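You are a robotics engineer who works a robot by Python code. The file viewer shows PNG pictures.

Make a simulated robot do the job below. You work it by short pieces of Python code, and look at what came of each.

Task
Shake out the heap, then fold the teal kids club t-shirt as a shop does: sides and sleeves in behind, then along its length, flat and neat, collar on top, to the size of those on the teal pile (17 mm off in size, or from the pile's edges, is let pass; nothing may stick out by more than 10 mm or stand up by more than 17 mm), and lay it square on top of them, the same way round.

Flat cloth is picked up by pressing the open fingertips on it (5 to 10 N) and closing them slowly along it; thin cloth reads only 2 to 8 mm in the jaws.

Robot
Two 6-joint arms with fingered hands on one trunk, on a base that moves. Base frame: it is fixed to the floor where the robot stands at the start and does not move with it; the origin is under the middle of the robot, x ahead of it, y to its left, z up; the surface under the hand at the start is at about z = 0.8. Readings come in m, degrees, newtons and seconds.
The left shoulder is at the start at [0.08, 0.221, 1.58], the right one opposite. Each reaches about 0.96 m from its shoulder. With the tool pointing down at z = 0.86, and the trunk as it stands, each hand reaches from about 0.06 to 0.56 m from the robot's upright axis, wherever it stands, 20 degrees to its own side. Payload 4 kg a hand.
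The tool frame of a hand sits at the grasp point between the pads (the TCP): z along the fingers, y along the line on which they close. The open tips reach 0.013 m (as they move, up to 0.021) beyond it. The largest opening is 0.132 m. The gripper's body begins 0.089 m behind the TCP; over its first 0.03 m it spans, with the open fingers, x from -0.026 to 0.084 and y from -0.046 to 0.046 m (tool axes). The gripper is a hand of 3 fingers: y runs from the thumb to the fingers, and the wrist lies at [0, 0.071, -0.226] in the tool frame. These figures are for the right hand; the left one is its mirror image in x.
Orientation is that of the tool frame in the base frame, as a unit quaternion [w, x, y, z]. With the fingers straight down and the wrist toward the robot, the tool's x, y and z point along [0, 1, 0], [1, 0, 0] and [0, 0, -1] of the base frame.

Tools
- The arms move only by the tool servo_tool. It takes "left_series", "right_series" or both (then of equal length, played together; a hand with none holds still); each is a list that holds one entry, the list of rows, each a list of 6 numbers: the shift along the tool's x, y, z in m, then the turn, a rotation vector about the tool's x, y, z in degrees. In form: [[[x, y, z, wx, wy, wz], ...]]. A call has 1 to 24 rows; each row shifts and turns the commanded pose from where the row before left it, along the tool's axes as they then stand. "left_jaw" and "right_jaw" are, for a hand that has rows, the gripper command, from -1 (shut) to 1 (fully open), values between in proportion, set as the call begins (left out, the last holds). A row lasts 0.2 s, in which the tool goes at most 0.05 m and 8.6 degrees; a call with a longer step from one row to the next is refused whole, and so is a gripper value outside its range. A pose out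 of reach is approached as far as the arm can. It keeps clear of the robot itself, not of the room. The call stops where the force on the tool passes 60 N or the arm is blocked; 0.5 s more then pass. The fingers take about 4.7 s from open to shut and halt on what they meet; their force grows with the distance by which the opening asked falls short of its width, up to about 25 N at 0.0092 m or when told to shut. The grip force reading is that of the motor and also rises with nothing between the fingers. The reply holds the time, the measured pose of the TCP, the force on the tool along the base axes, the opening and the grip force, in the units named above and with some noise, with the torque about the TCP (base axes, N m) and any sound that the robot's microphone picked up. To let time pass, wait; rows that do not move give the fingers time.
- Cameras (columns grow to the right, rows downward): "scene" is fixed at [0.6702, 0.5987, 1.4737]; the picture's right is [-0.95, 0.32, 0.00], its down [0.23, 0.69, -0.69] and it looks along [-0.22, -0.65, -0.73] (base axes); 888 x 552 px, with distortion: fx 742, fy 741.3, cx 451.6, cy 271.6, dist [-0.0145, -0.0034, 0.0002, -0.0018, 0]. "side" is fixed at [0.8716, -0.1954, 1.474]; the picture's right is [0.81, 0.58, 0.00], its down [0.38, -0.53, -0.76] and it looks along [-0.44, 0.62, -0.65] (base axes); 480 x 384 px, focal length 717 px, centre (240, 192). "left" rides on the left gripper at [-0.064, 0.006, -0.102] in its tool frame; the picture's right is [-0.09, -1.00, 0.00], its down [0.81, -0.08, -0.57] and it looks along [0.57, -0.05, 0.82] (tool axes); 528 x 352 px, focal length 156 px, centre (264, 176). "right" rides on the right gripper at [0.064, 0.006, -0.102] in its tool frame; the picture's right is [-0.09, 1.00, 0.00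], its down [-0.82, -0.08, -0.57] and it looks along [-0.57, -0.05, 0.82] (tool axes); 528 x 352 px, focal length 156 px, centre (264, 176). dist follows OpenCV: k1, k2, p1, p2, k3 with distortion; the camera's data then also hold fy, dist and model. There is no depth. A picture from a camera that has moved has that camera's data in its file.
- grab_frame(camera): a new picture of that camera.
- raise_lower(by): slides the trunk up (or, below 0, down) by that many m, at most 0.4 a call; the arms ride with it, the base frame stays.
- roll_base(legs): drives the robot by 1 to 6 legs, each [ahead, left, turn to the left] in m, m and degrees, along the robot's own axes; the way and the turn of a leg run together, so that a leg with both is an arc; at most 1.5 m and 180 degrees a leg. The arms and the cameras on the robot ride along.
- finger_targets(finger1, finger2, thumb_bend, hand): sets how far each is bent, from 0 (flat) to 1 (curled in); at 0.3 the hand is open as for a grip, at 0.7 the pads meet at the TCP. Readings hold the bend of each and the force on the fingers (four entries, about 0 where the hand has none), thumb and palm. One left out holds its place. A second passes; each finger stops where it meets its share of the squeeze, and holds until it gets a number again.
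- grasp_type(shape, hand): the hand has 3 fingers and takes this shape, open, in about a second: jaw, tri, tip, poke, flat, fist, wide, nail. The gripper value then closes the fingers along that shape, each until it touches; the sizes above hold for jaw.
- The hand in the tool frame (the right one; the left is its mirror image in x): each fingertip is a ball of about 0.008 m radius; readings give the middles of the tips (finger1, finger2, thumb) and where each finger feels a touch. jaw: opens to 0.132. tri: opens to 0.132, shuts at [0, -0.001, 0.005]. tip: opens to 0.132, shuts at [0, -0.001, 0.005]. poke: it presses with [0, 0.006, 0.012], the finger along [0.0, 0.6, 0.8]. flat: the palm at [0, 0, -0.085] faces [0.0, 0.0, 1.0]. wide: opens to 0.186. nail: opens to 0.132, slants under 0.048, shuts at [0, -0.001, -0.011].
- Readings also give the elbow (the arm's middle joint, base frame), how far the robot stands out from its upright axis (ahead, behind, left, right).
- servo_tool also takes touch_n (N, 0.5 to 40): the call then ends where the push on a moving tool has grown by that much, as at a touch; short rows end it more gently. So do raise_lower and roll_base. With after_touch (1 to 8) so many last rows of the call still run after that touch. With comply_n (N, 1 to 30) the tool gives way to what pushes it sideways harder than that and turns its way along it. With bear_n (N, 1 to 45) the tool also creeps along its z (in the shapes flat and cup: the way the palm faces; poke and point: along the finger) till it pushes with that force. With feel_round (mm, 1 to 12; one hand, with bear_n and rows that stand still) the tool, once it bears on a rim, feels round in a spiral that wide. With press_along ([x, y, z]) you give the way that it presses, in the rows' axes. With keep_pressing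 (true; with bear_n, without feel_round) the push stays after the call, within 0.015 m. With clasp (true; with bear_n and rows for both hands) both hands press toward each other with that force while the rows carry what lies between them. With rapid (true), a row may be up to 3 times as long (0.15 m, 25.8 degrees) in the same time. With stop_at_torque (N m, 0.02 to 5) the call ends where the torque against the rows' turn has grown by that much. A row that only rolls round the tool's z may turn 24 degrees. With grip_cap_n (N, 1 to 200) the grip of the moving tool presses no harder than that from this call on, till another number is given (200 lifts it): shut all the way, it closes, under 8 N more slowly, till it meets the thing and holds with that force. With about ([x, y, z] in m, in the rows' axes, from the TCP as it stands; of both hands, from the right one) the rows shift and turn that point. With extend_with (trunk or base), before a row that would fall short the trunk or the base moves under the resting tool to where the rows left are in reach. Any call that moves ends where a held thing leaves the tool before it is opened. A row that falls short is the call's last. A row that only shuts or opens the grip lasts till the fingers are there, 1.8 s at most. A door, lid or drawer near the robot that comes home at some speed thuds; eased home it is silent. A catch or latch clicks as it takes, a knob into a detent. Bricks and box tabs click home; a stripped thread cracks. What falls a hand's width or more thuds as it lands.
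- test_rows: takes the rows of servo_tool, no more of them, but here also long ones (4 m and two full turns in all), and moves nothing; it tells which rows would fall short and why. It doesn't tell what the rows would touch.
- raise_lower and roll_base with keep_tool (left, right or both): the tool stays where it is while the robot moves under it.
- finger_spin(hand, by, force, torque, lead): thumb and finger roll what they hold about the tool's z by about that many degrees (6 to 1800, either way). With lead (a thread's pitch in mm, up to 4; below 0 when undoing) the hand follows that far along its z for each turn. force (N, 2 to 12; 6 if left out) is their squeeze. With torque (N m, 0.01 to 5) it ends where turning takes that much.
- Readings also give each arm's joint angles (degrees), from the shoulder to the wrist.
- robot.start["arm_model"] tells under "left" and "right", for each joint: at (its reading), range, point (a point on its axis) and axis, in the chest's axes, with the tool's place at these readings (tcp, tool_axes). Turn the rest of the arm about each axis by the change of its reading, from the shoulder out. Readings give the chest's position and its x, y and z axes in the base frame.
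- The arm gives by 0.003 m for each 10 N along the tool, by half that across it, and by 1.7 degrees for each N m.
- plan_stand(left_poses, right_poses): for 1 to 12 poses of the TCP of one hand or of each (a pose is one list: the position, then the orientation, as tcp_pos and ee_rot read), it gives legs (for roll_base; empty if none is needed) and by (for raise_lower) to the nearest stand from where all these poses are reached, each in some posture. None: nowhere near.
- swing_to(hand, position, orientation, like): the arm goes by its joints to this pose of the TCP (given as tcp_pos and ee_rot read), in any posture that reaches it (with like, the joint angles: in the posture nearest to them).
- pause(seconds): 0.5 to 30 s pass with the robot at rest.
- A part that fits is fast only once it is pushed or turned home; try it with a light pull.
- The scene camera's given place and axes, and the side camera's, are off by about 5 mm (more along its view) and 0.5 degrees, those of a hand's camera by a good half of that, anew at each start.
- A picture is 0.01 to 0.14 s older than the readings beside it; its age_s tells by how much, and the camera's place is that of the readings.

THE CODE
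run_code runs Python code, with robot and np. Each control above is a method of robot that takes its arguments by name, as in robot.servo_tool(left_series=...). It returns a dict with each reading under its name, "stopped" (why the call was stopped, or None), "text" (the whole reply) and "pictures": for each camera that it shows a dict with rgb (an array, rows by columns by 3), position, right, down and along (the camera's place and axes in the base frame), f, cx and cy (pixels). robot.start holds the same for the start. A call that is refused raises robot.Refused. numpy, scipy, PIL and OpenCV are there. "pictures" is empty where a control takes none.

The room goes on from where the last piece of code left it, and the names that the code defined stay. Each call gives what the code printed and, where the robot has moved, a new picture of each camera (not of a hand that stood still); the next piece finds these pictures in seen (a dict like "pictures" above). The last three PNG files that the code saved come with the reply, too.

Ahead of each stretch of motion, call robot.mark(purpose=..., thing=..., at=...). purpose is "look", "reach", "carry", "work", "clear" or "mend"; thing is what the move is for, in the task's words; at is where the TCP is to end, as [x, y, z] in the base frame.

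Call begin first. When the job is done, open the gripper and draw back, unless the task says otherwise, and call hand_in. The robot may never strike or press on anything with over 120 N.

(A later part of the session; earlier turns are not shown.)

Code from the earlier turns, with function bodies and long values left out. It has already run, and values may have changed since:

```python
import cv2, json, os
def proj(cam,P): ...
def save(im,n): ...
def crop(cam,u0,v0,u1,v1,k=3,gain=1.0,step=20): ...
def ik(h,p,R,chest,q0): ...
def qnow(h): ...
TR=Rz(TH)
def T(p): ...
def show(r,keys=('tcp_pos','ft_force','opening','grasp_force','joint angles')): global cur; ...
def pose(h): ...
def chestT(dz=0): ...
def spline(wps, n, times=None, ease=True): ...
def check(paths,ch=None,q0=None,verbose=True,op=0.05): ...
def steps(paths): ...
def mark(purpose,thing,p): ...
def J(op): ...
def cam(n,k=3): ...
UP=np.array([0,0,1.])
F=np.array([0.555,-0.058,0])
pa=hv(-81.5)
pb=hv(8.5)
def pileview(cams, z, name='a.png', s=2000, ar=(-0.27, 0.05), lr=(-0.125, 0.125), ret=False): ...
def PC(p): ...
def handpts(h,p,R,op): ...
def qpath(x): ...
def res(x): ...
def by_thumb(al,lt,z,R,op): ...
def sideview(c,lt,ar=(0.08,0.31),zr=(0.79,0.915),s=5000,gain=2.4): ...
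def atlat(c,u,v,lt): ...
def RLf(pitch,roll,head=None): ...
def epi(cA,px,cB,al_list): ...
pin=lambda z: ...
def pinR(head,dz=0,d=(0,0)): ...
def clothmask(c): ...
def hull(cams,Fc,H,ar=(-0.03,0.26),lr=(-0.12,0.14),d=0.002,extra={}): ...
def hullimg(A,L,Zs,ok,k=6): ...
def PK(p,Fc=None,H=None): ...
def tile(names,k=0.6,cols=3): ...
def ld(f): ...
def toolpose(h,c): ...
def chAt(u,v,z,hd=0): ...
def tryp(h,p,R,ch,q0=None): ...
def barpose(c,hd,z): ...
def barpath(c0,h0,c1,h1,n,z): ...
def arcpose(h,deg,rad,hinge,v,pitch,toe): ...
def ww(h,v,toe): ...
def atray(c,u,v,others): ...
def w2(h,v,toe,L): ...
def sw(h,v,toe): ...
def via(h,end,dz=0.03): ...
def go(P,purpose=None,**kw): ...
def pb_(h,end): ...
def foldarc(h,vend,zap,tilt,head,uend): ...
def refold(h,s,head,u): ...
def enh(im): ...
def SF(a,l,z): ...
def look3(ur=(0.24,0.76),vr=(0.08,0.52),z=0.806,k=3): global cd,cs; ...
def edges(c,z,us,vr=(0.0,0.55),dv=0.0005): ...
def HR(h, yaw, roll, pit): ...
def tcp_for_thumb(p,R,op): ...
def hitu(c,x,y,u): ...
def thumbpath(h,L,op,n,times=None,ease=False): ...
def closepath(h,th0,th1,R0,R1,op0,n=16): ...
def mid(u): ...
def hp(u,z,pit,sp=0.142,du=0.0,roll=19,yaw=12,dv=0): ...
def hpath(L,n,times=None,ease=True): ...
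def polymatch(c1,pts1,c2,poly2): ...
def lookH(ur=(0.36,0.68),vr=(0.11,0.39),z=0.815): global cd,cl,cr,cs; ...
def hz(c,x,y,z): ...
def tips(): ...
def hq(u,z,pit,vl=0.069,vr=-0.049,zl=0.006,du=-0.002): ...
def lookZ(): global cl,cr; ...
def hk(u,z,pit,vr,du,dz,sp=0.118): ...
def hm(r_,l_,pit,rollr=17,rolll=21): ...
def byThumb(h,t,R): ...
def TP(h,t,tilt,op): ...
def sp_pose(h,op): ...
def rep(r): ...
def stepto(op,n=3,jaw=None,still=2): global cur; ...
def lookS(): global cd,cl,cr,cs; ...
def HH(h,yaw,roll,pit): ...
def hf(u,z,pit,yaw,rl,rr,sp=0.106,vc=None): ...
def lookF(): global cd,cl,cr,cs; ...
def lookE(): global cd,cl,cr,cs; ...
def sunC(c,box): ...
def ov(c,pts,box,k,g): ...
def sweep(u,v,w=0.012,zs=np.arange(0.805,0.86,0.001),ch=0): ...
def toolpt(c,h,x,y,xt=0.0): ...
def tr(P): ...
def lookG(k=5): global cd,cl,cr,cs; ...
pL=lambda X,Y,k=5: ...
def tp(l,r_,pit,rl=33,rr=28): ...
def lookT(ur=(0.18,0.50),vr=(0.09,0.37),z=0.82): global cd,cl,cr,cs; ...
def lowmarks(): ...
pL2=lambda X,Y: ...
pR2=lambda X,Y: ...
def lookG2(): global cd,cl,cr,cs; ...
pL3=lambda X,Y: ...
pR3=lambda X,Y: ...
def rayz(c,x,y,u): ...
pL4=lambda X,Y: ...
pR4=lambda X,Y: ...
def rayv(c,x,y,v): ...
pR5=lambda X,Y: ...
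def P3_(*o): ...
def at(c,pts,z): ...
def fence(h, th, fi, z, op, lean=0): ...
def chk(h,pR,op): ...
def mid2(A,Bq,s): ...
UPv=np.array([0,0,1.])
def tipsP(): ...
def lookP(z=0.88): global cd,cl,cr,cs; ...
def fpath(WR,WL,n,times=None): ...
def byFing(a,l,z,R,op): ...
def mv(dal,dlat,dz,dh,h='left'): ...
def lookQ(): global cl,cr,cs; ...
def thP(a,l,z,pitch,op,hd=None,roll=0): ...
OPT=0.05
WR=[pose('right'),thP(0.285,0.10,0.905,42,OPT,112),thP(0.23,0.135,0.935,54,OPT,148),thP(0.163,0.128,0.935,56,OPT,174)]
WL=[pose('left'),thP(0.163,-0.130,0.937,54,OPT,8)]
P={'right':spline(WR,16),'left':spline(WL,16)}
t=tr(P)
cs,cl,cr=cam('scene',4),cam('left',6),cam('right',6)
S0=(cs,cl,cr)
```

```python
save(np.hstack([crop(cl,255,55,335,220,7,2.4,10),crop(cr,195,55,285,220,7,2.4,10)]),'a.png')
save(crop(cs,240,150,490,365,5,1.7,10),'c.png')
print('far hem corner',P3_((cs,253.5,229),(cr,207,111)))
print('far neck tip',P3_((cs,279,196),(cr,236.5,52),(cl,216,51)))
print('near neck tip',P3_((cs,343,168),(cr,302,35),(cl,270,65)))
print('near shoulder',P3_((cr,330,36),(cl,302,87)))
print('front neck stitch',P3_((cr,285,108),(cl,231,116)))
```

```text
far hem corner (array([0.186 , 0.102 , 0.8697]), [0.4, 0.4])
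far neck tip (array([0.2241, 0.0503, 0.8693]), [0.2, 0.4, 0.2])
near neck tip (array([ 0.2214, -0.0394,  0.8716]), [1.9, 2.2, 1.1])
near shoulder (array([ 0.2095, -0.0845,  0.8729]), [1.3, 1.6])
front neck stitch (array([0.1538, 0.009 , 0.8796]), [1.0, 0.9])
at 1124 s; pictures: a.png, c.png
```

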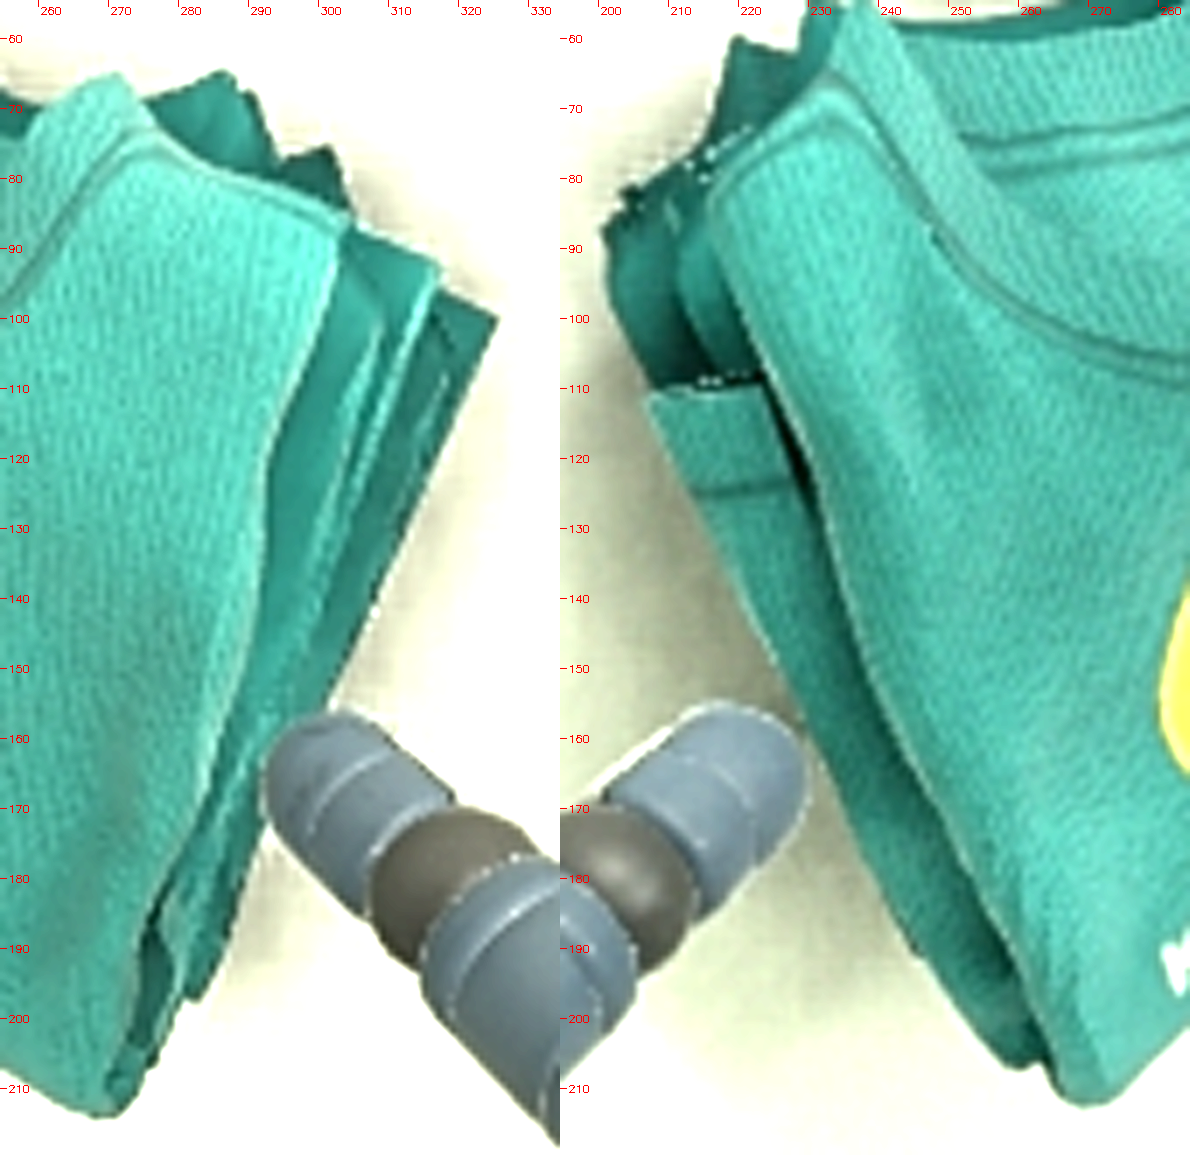

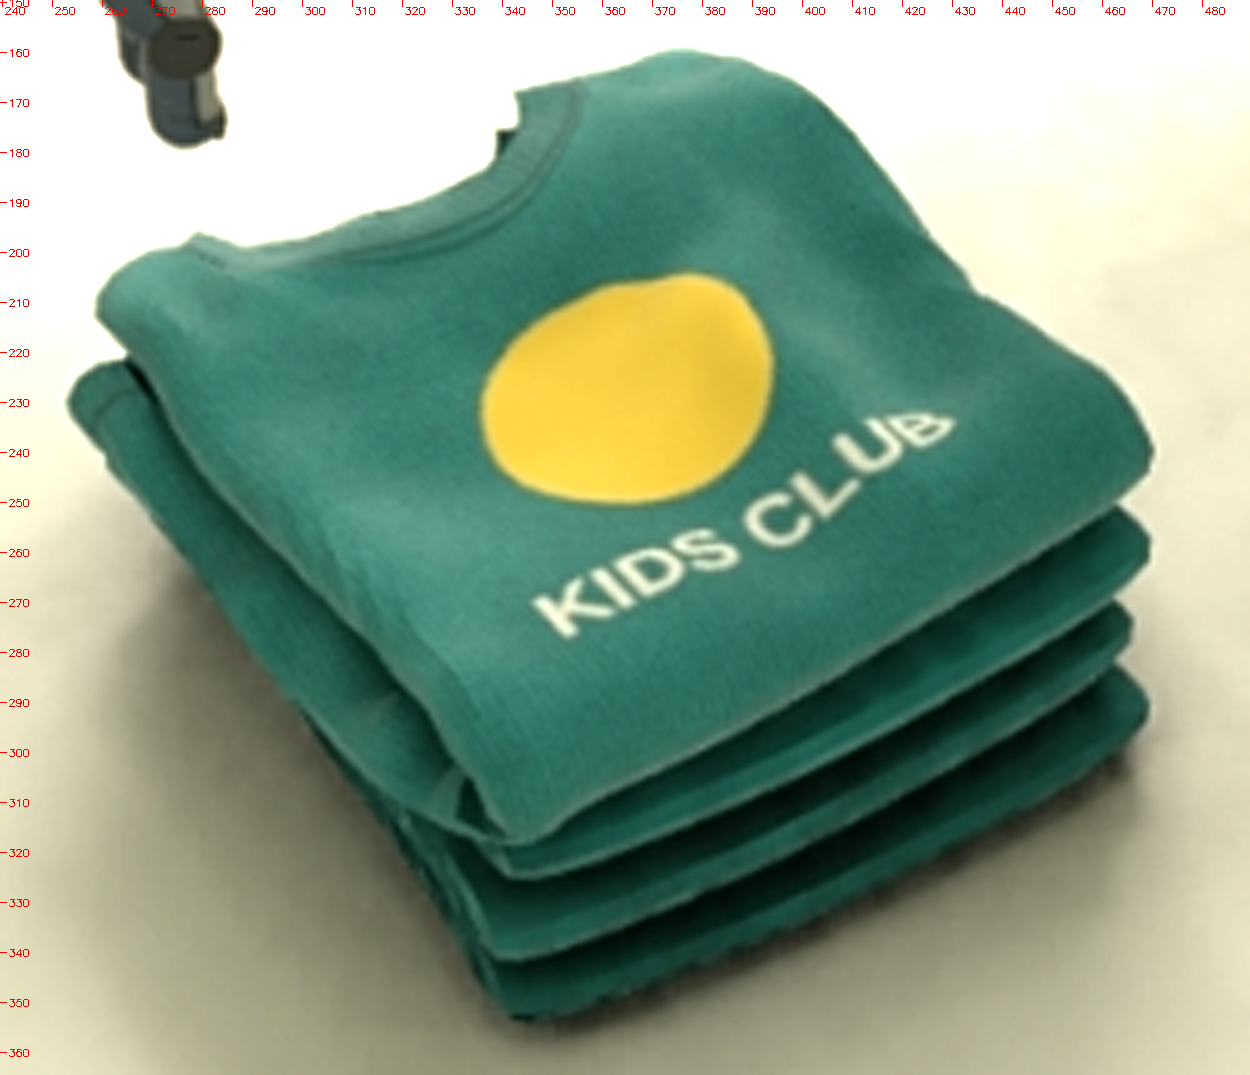

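```python
mark('reach','teal kids club t-shirt',pose('right')[0]-0.062*UPv)
r=robot.raise_lower(by=-0.062); show(r)
tipsP()
cs,cl,cr=cam('scene',4),cam('left',6),cam('right',6)
for c in (cl,cr): print(PC(T(c['position'])))
save(np.hstack([crop(cr,160,0,340,230,4,2.4,10),crop(cl,190,0,380,230,4,2.4,10)]),'a.png')
save(crop(cs,180,130,490,365,4,1.7,10),'c.png')
```

```text
t 1125.8 stopped None
  left uvz [ 0.4412 -0.2126  0.8988] {'ft_force': [0.7, -0.3, -0.1], 'opening': 0.0493, 'grasp_force': 0.0, 'joint angles': [-54.0, -7.1, 0.0, 103.5, 3.3, -97.9, 61.4]}
  right uvz [ 0.6474 -0.1979  0.8966] {'ft_force': [-0.7, -0.1, 0.8], 'opening': 0.0486, 'grasp_force': 0.0, 'joint angles': [-18.5, 34.4, 0.0, 47.3, -2.4, -75.9, -154.5]}
left [[0.1697, -0.0751, 0.9151], [0.1453, -0.0779, 0.9138], [0.1611, -0.1304, 0.8755]] [0.1, 0.1, 0.0, 0.0, 0.0, 0.1]
right [[0.165, 0.0692, 0.9109], [0.1416, 0.0735, 0.9107], [0.1625, 0.1277, 0.874]] [0.0, 0.0, 0.1, 0.0, 0.1, 0.0]
[ 0.2249 -0.159   0.9829]
[0.2262 0.1395 0.9849]
at 1126 s; pictures: scene, right, left, side, a.png, c.png
```

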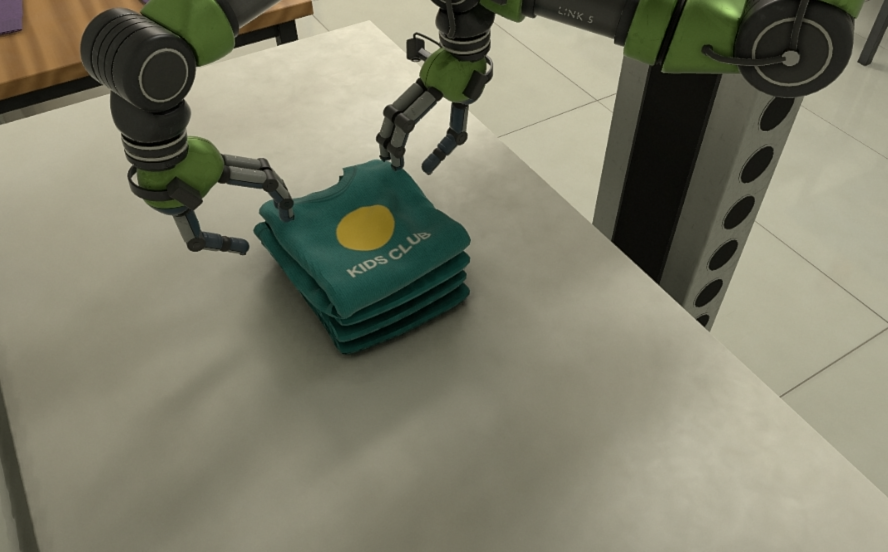

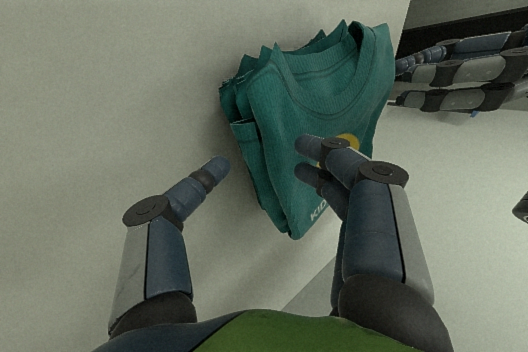

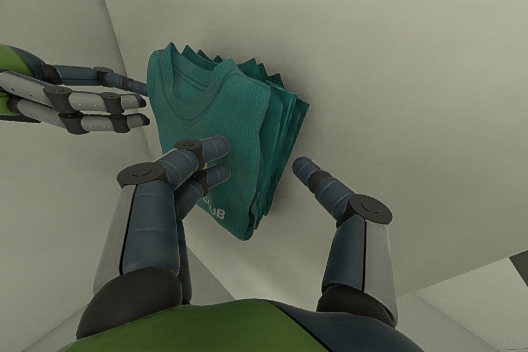

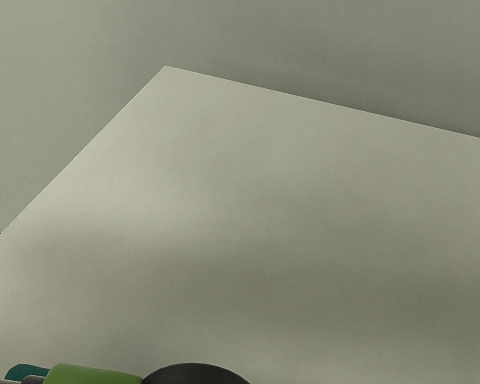

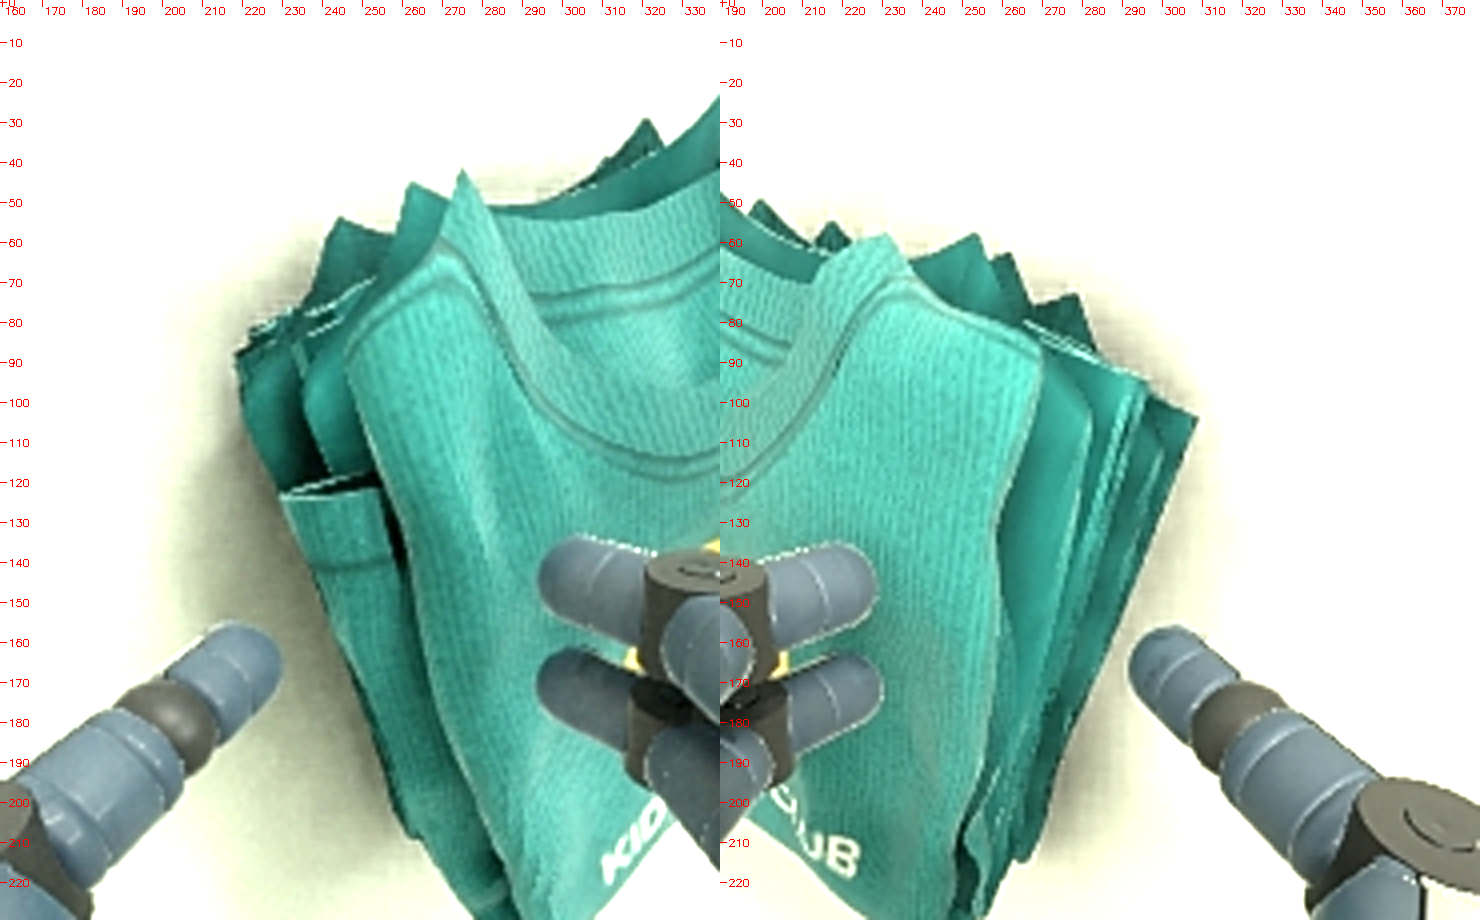

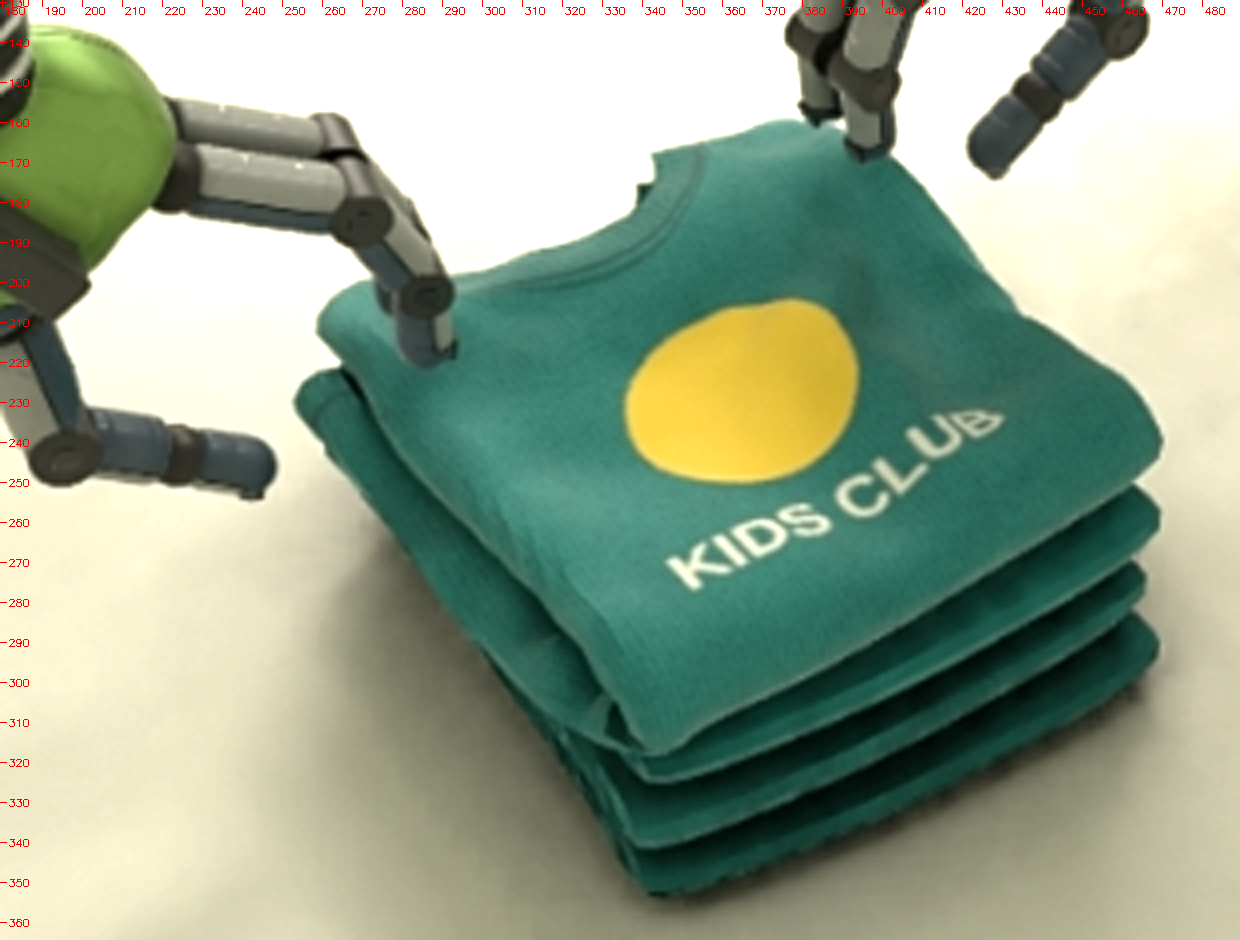

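```python
def thR(a,l,z,pit=56,op=OPT,hd=174): return thP(a,l,z,pit,op,hd)
W=[pose('right'),thR(0.163,0.114,0.8685),thR(0.163,0.106,0.8715),thR(0.163,0.099,0.8775),thR(0.163,0.090,0.8805),thR(0.163,0.074,0.880)]
P={'right':spline(W,14,times=[0,2,3.5,5,6.5,9])}
r=go(P,'work',touch_n=5)
tipsP()
def look2():
    global cs,cl,cr
    cs,cl,cr=cam('scene',4),cam('left',4),cam('right',4)
    save(np.hstack([crop(cr,180,10,370,250,4,2.4,10),crop(cl,140,10,330,250,4,2.4,10)]),'a.png')
    save(crop(cs,220,140,490,365,4,1.7,10),'c.png')
look2()
```

```text
right 14 max step 0.0054 0.12
right maxerr 0.0000 at 0 qmin [ -20.   24.   45.   -3.  -83. -154.] qmax [ -19.   35.   64.   -2.  -75. -153.] maxdq 2.3 end [ -20.   24.   64.   -3.  -83. -153.]
arm gap [ 0.002 13.     2.     1.   ]
t 1129.6 stopped None
  left uvz [ 0.4411 -0.2128  0.8988] {'ft_force': [0.7, -0.5, 0.0], 'opening': 0.0493, 'grasp_force': 0.0, 'joint angles': [-54.0, -7.1, 0.0, 103.5, 3.3, -97.9, 61.4]}
  right uvz [ 0.5951 -0.2015  0.9025] {'ft_force': [0.3, -0.2, 1.3], 'opening': 0.049, 'grasp_force': 0.0, 'joint angles': [-20.1, 23.7, 0.0, 65.7, -2.8, -84.1, -153.3]}
  err right [ 0.0005 -0.0001  0.0002] 0.2
left [[0.17, -0.0753, 0.915], [0.1455, -0.078, 0.9138], [0.1612, -0.1305, 0.8755]] [0.0, 0.1, 0.2, 0.0, 0.0, 0.1]
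right [[0.165, 0.0168, 0.9171], [0.1416, 0.0211, 0.9167], [0.1628, 0.0751, 0.8797]] [0.0, 0.0, 0.1, 0.1, 0.0, 0.0]
at 1130 s; pictures: scene, right, side, a.png, c.png
```

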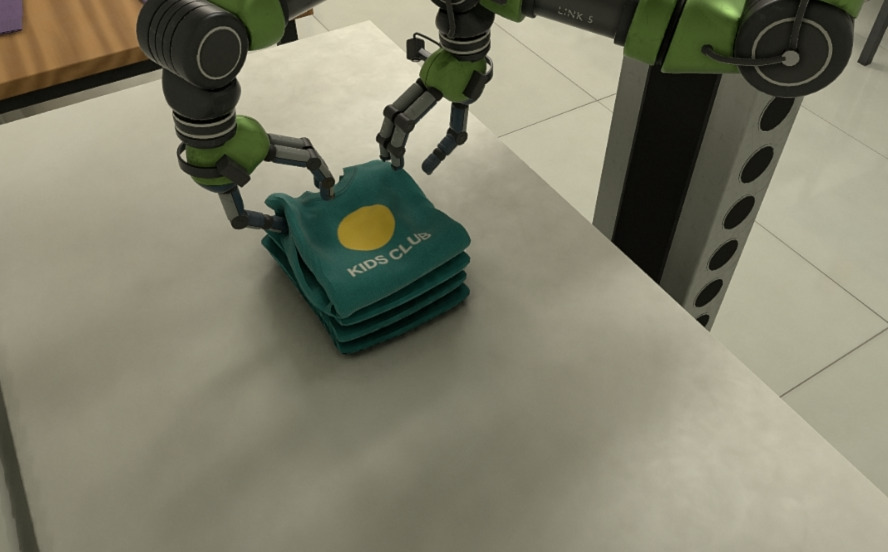

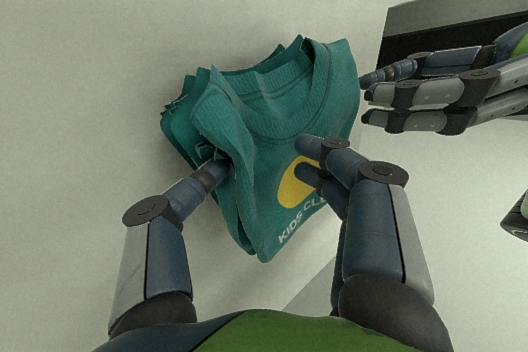

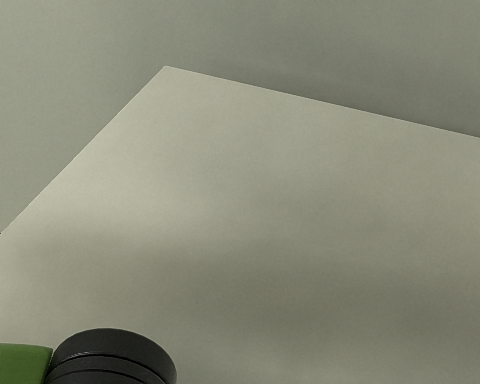

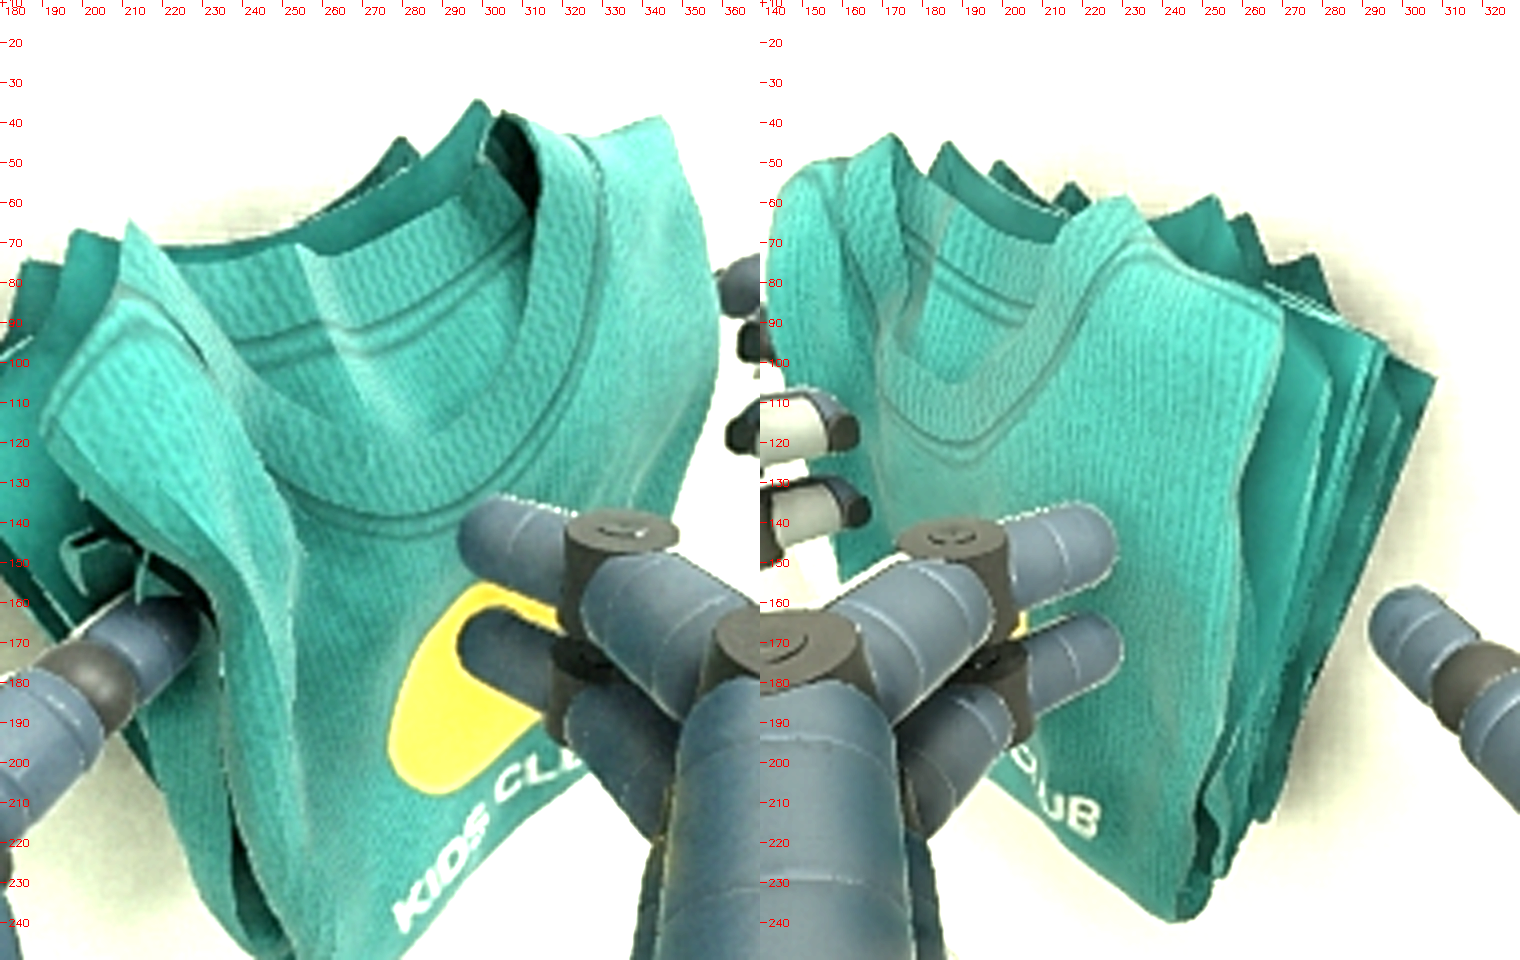

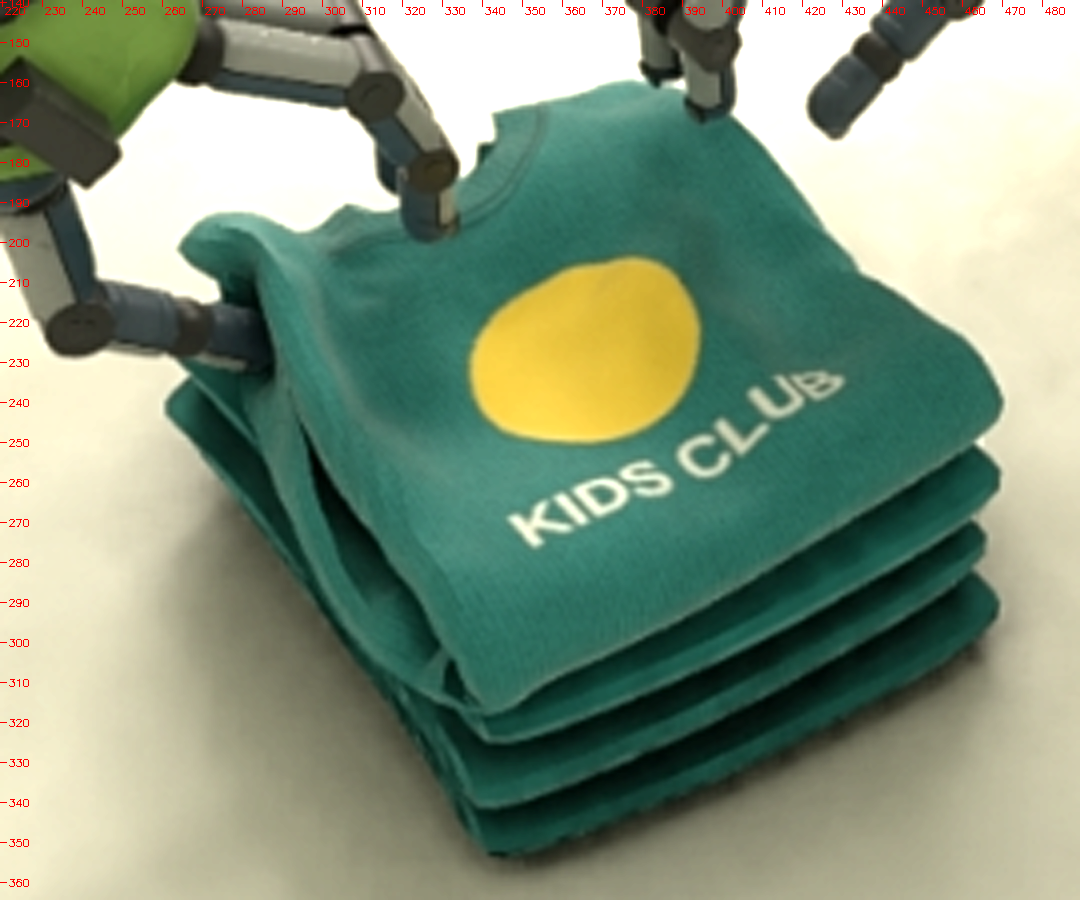

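```python
W=[pose('right'),thR(0.163,0.082,0.884),thR(0.163,0.096,0.887),thR(0.160,0.122,0.885)]
P={'right':spline(W,9,times=[0,2.5,5.5,9])}
r=go(P,'clear')
tipsP(); look2()
pileview([cs,cl,cr],[0.872,0.88,0.872],'b.png',1900,ar=(-0.26,0.04),lr=(-0.13,0.13))
```

```text
right 9 max step 0.0077 0.07
right maxerr 0.0000 at 6 qmin [ -20.   25.   49.   -3.  -84. -154.] qmax [ -19.   34.   64.   -3.  -78. -153.] maxdq 2.8 end [ -19.   34.   49.   -3.  -78. -154.]
arm gap [0.003 0.    1.    1.   ]
t 1132.1 stopped None
  left uvz [ 0.441  -0.2128  0.8989] {'ft_force': [0.8, -0.2, -0.1], 'opening': 0.0493, 'grasp_force': 0.0, 'joint angles': [-54.0, -7.1, 0.0, 103.5, 3.3, -97.9, 61.4]}
  right uvz [ 0.6417 -0.1961  0.907 ] {'ft_force': [-0.9, 0.2, 1.2], 'opening': 0.049, 'grasp_force': 0.1, 'joint angles': [-18.9, 33.0, 0.0, 51.4, -2.7, -79.1, -154.2]}
  err right [-0.0005 -0.0009 -0.0003] 0.3
left [[0.1699, -0.0754, 0.9151], [0.1455, -0.0781, 0.9139], [0.1612, -0.1306, 0.8756]] [0.1, 0.0, 0.0, 0.1, 0.0, 0.0]
right [[0.1628, 0.0638, 0.9216], [0.1394, 0.0681, 0.9212], [0.1605, 0.122, 0.8842]] [0.0, 0.1, 0.1, 0.0, 0.0, 0.0]
at 1132 s; pictures: scene, right, side, a.png, c.png, b.png
```

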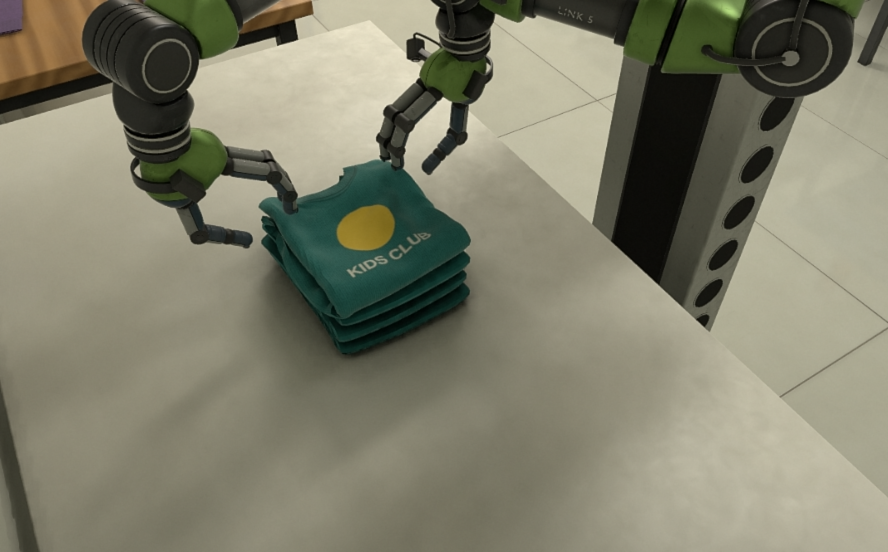

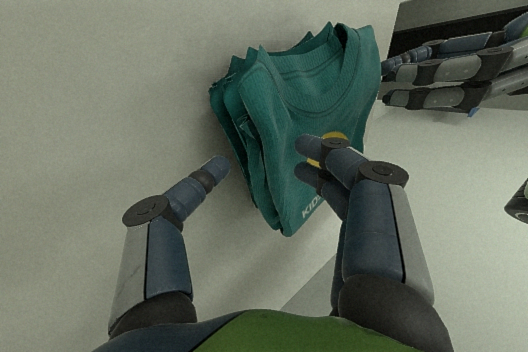

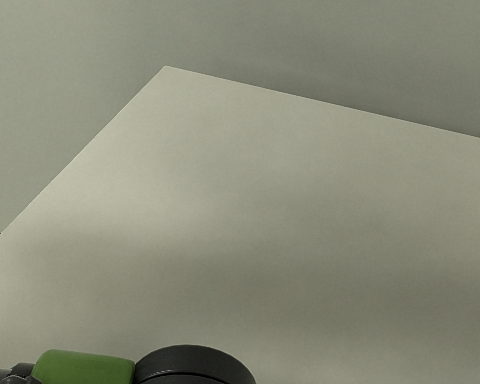

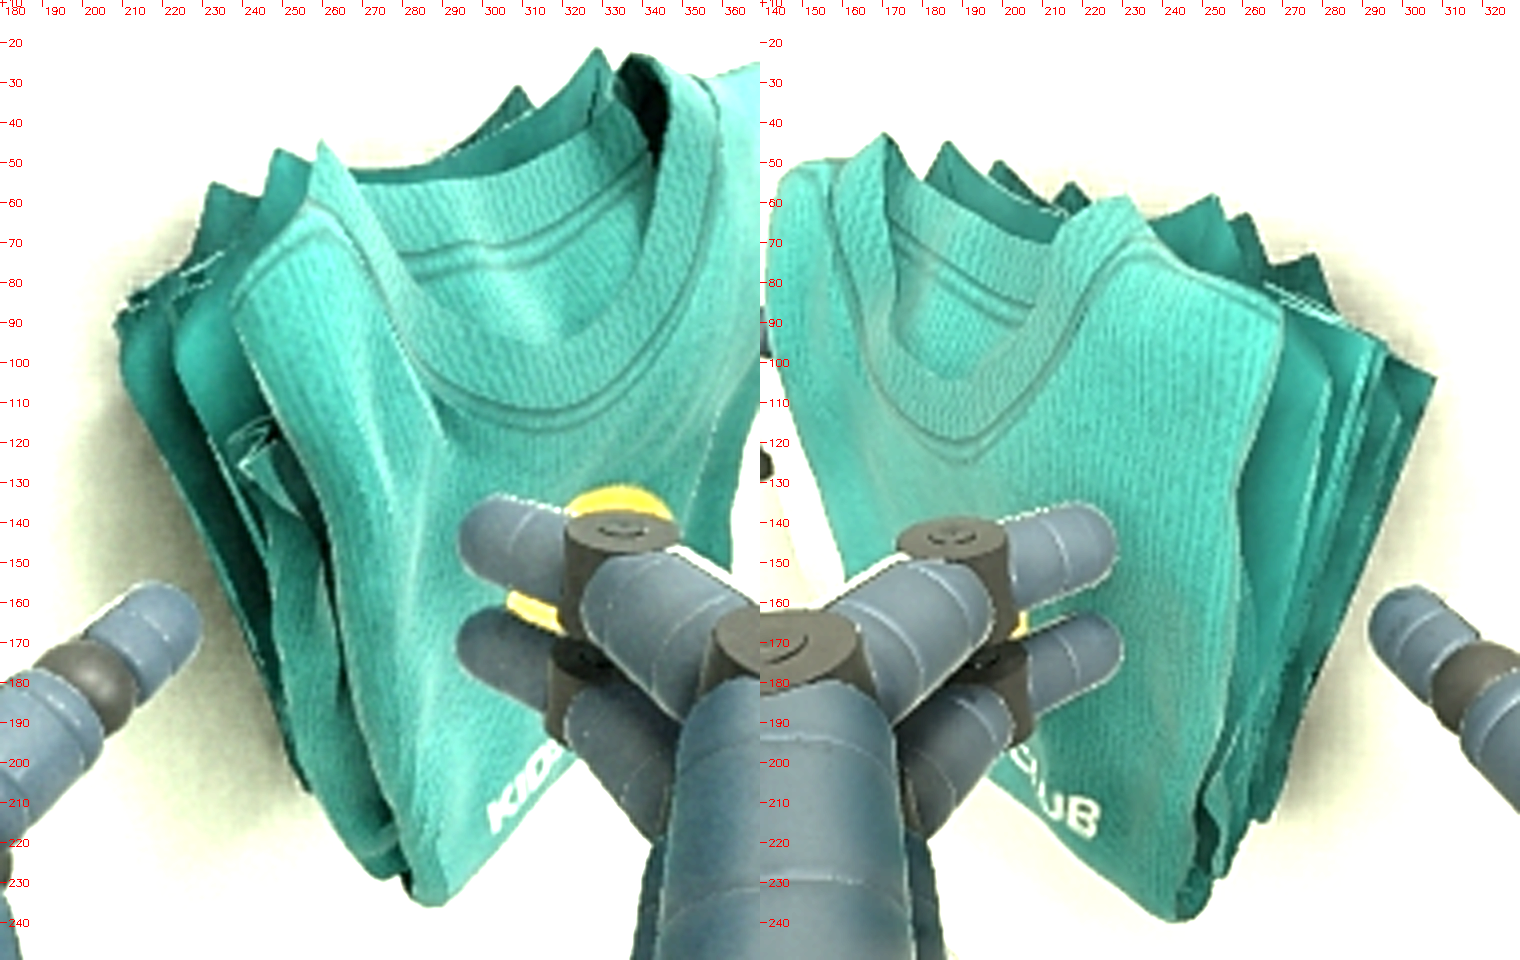

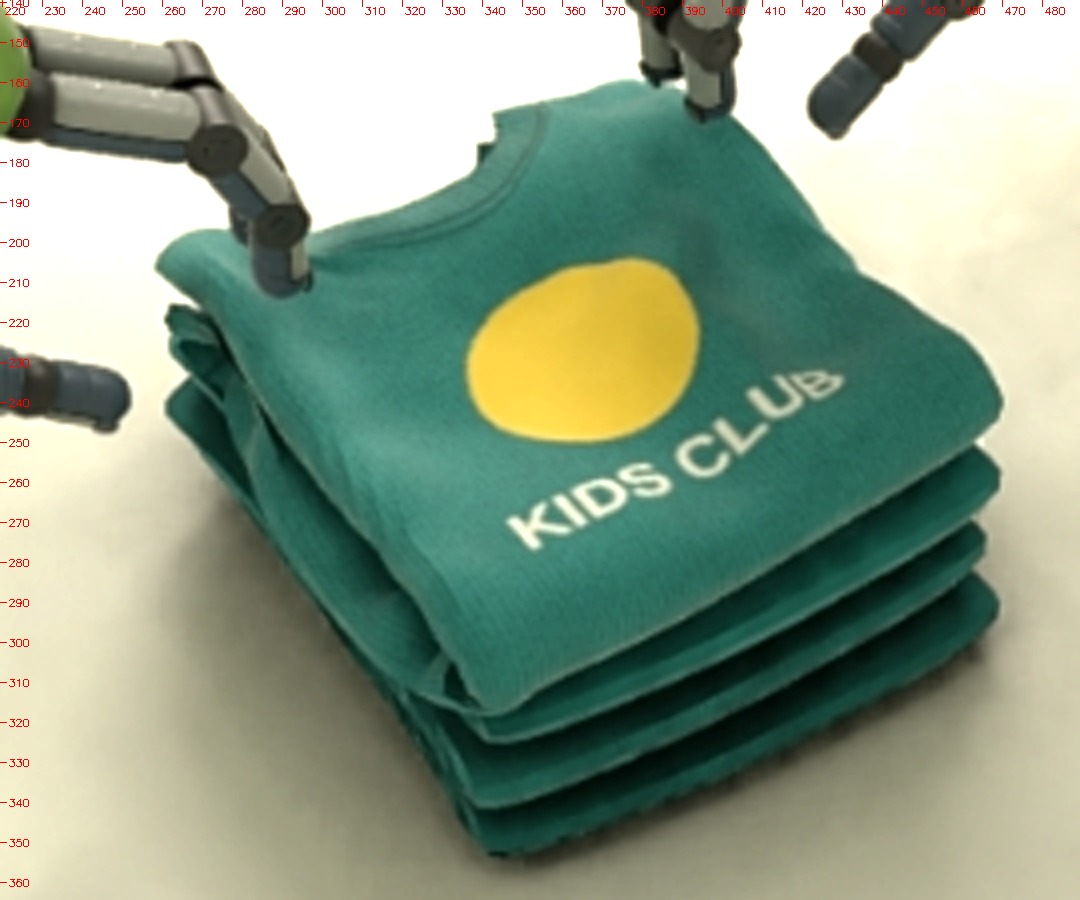

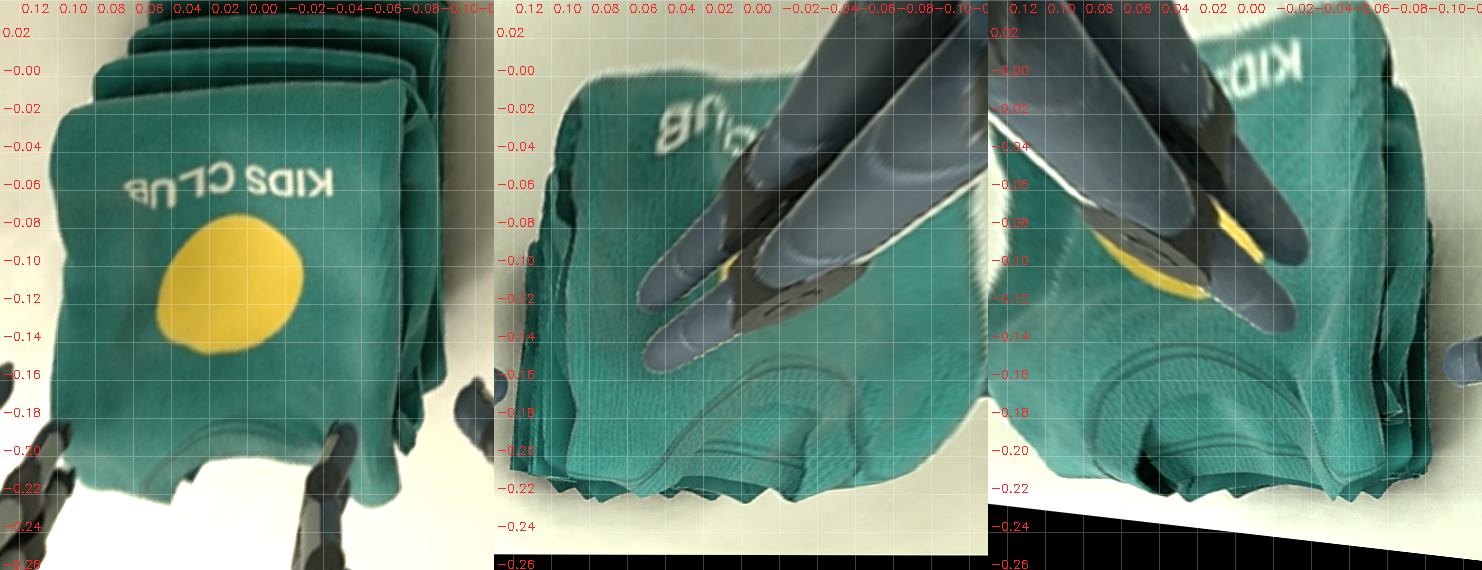

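```python
def latview(c,lat,ar=(-0.02,0.25),zr=(0.85,0.93),s=5000,gain=2.2):
    W=int((ar[1]-ar[0])*s); Hh=int((zr[1]-zr[0])*s)
    A,ZZ=np.meshgrid(ar[0]+np.arange(W)/s,zr[1]-np.arange(Hh)/s)
    Pt=F+A[...,None]*pa+lat*pb+ZZ[...,None]*UP
    uv=proj(c,Pt@TR.T).astype(np.float32)
    im=cv2.remap(c['rgb'],uv[...,0],uv[...,1],cv2.INTER_CUBIC); im=np.clip(255*(im/255.*gain)**0.8,0,255).astype(np.uint8); ov=im.copy()
    for l in np.arange(np.ceil(ar[0]/.02)*.02,ar[1],.02):
        x=int((l-ar[0])*s); cv2.line(ov,(x,0),(x,Hh),(255,0,0),1); cv2.putText(im,'%.2f'%l,(x+2,12),0,.45,(255,0,0),1)
    for z in np.arange(np.ceil(zr[0]/.01)*.01,zr[1],.01):
        y=int((zr[1]-z)*s); cv2.line(ov,(0,y),(W,y),(255,0,0),1); cv2.putText(im,'%.2f'%z,(2,y-2),0,.45,(255,0,0),1)
    return cv2.addWeighted(im,.75,ov,.25,0)
save(np.vstack([latview(cl,0.07),latview(cr,-0.075)]),'a.png')
print('far shoulder',P3_((cs,259.2,206.2),(cr,237,86)))
print('hem top',P3_((cs,262,218),(cr,239,124)),P3_((cs,262,218),(cr,236,119)))
print('far neck tip',P3_((cr,259.5,45),(cl,170.5,43)))
save(np.hstack([crop(cs,245,190,355,330,6,1.9,10),crop(cr,200,70,310,210,6,2.6,10)]),'c.png')
CR1=cr
```

```text
far shoulder (array([0.2058, 0.0829, 0.8819]), [0.3, 0.4])
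hem top (array([0.182 , 0.0906, 0.8837]), [1.1, 1.6]) (array([0.1854, 0.0901, 0.8807]), [1.4, 2.0])
far neck tip (array([0.2232, 0.0492, 0.8684]), [0.5, 0.3])
at 1132 s; pictures: a.png, c.png
```

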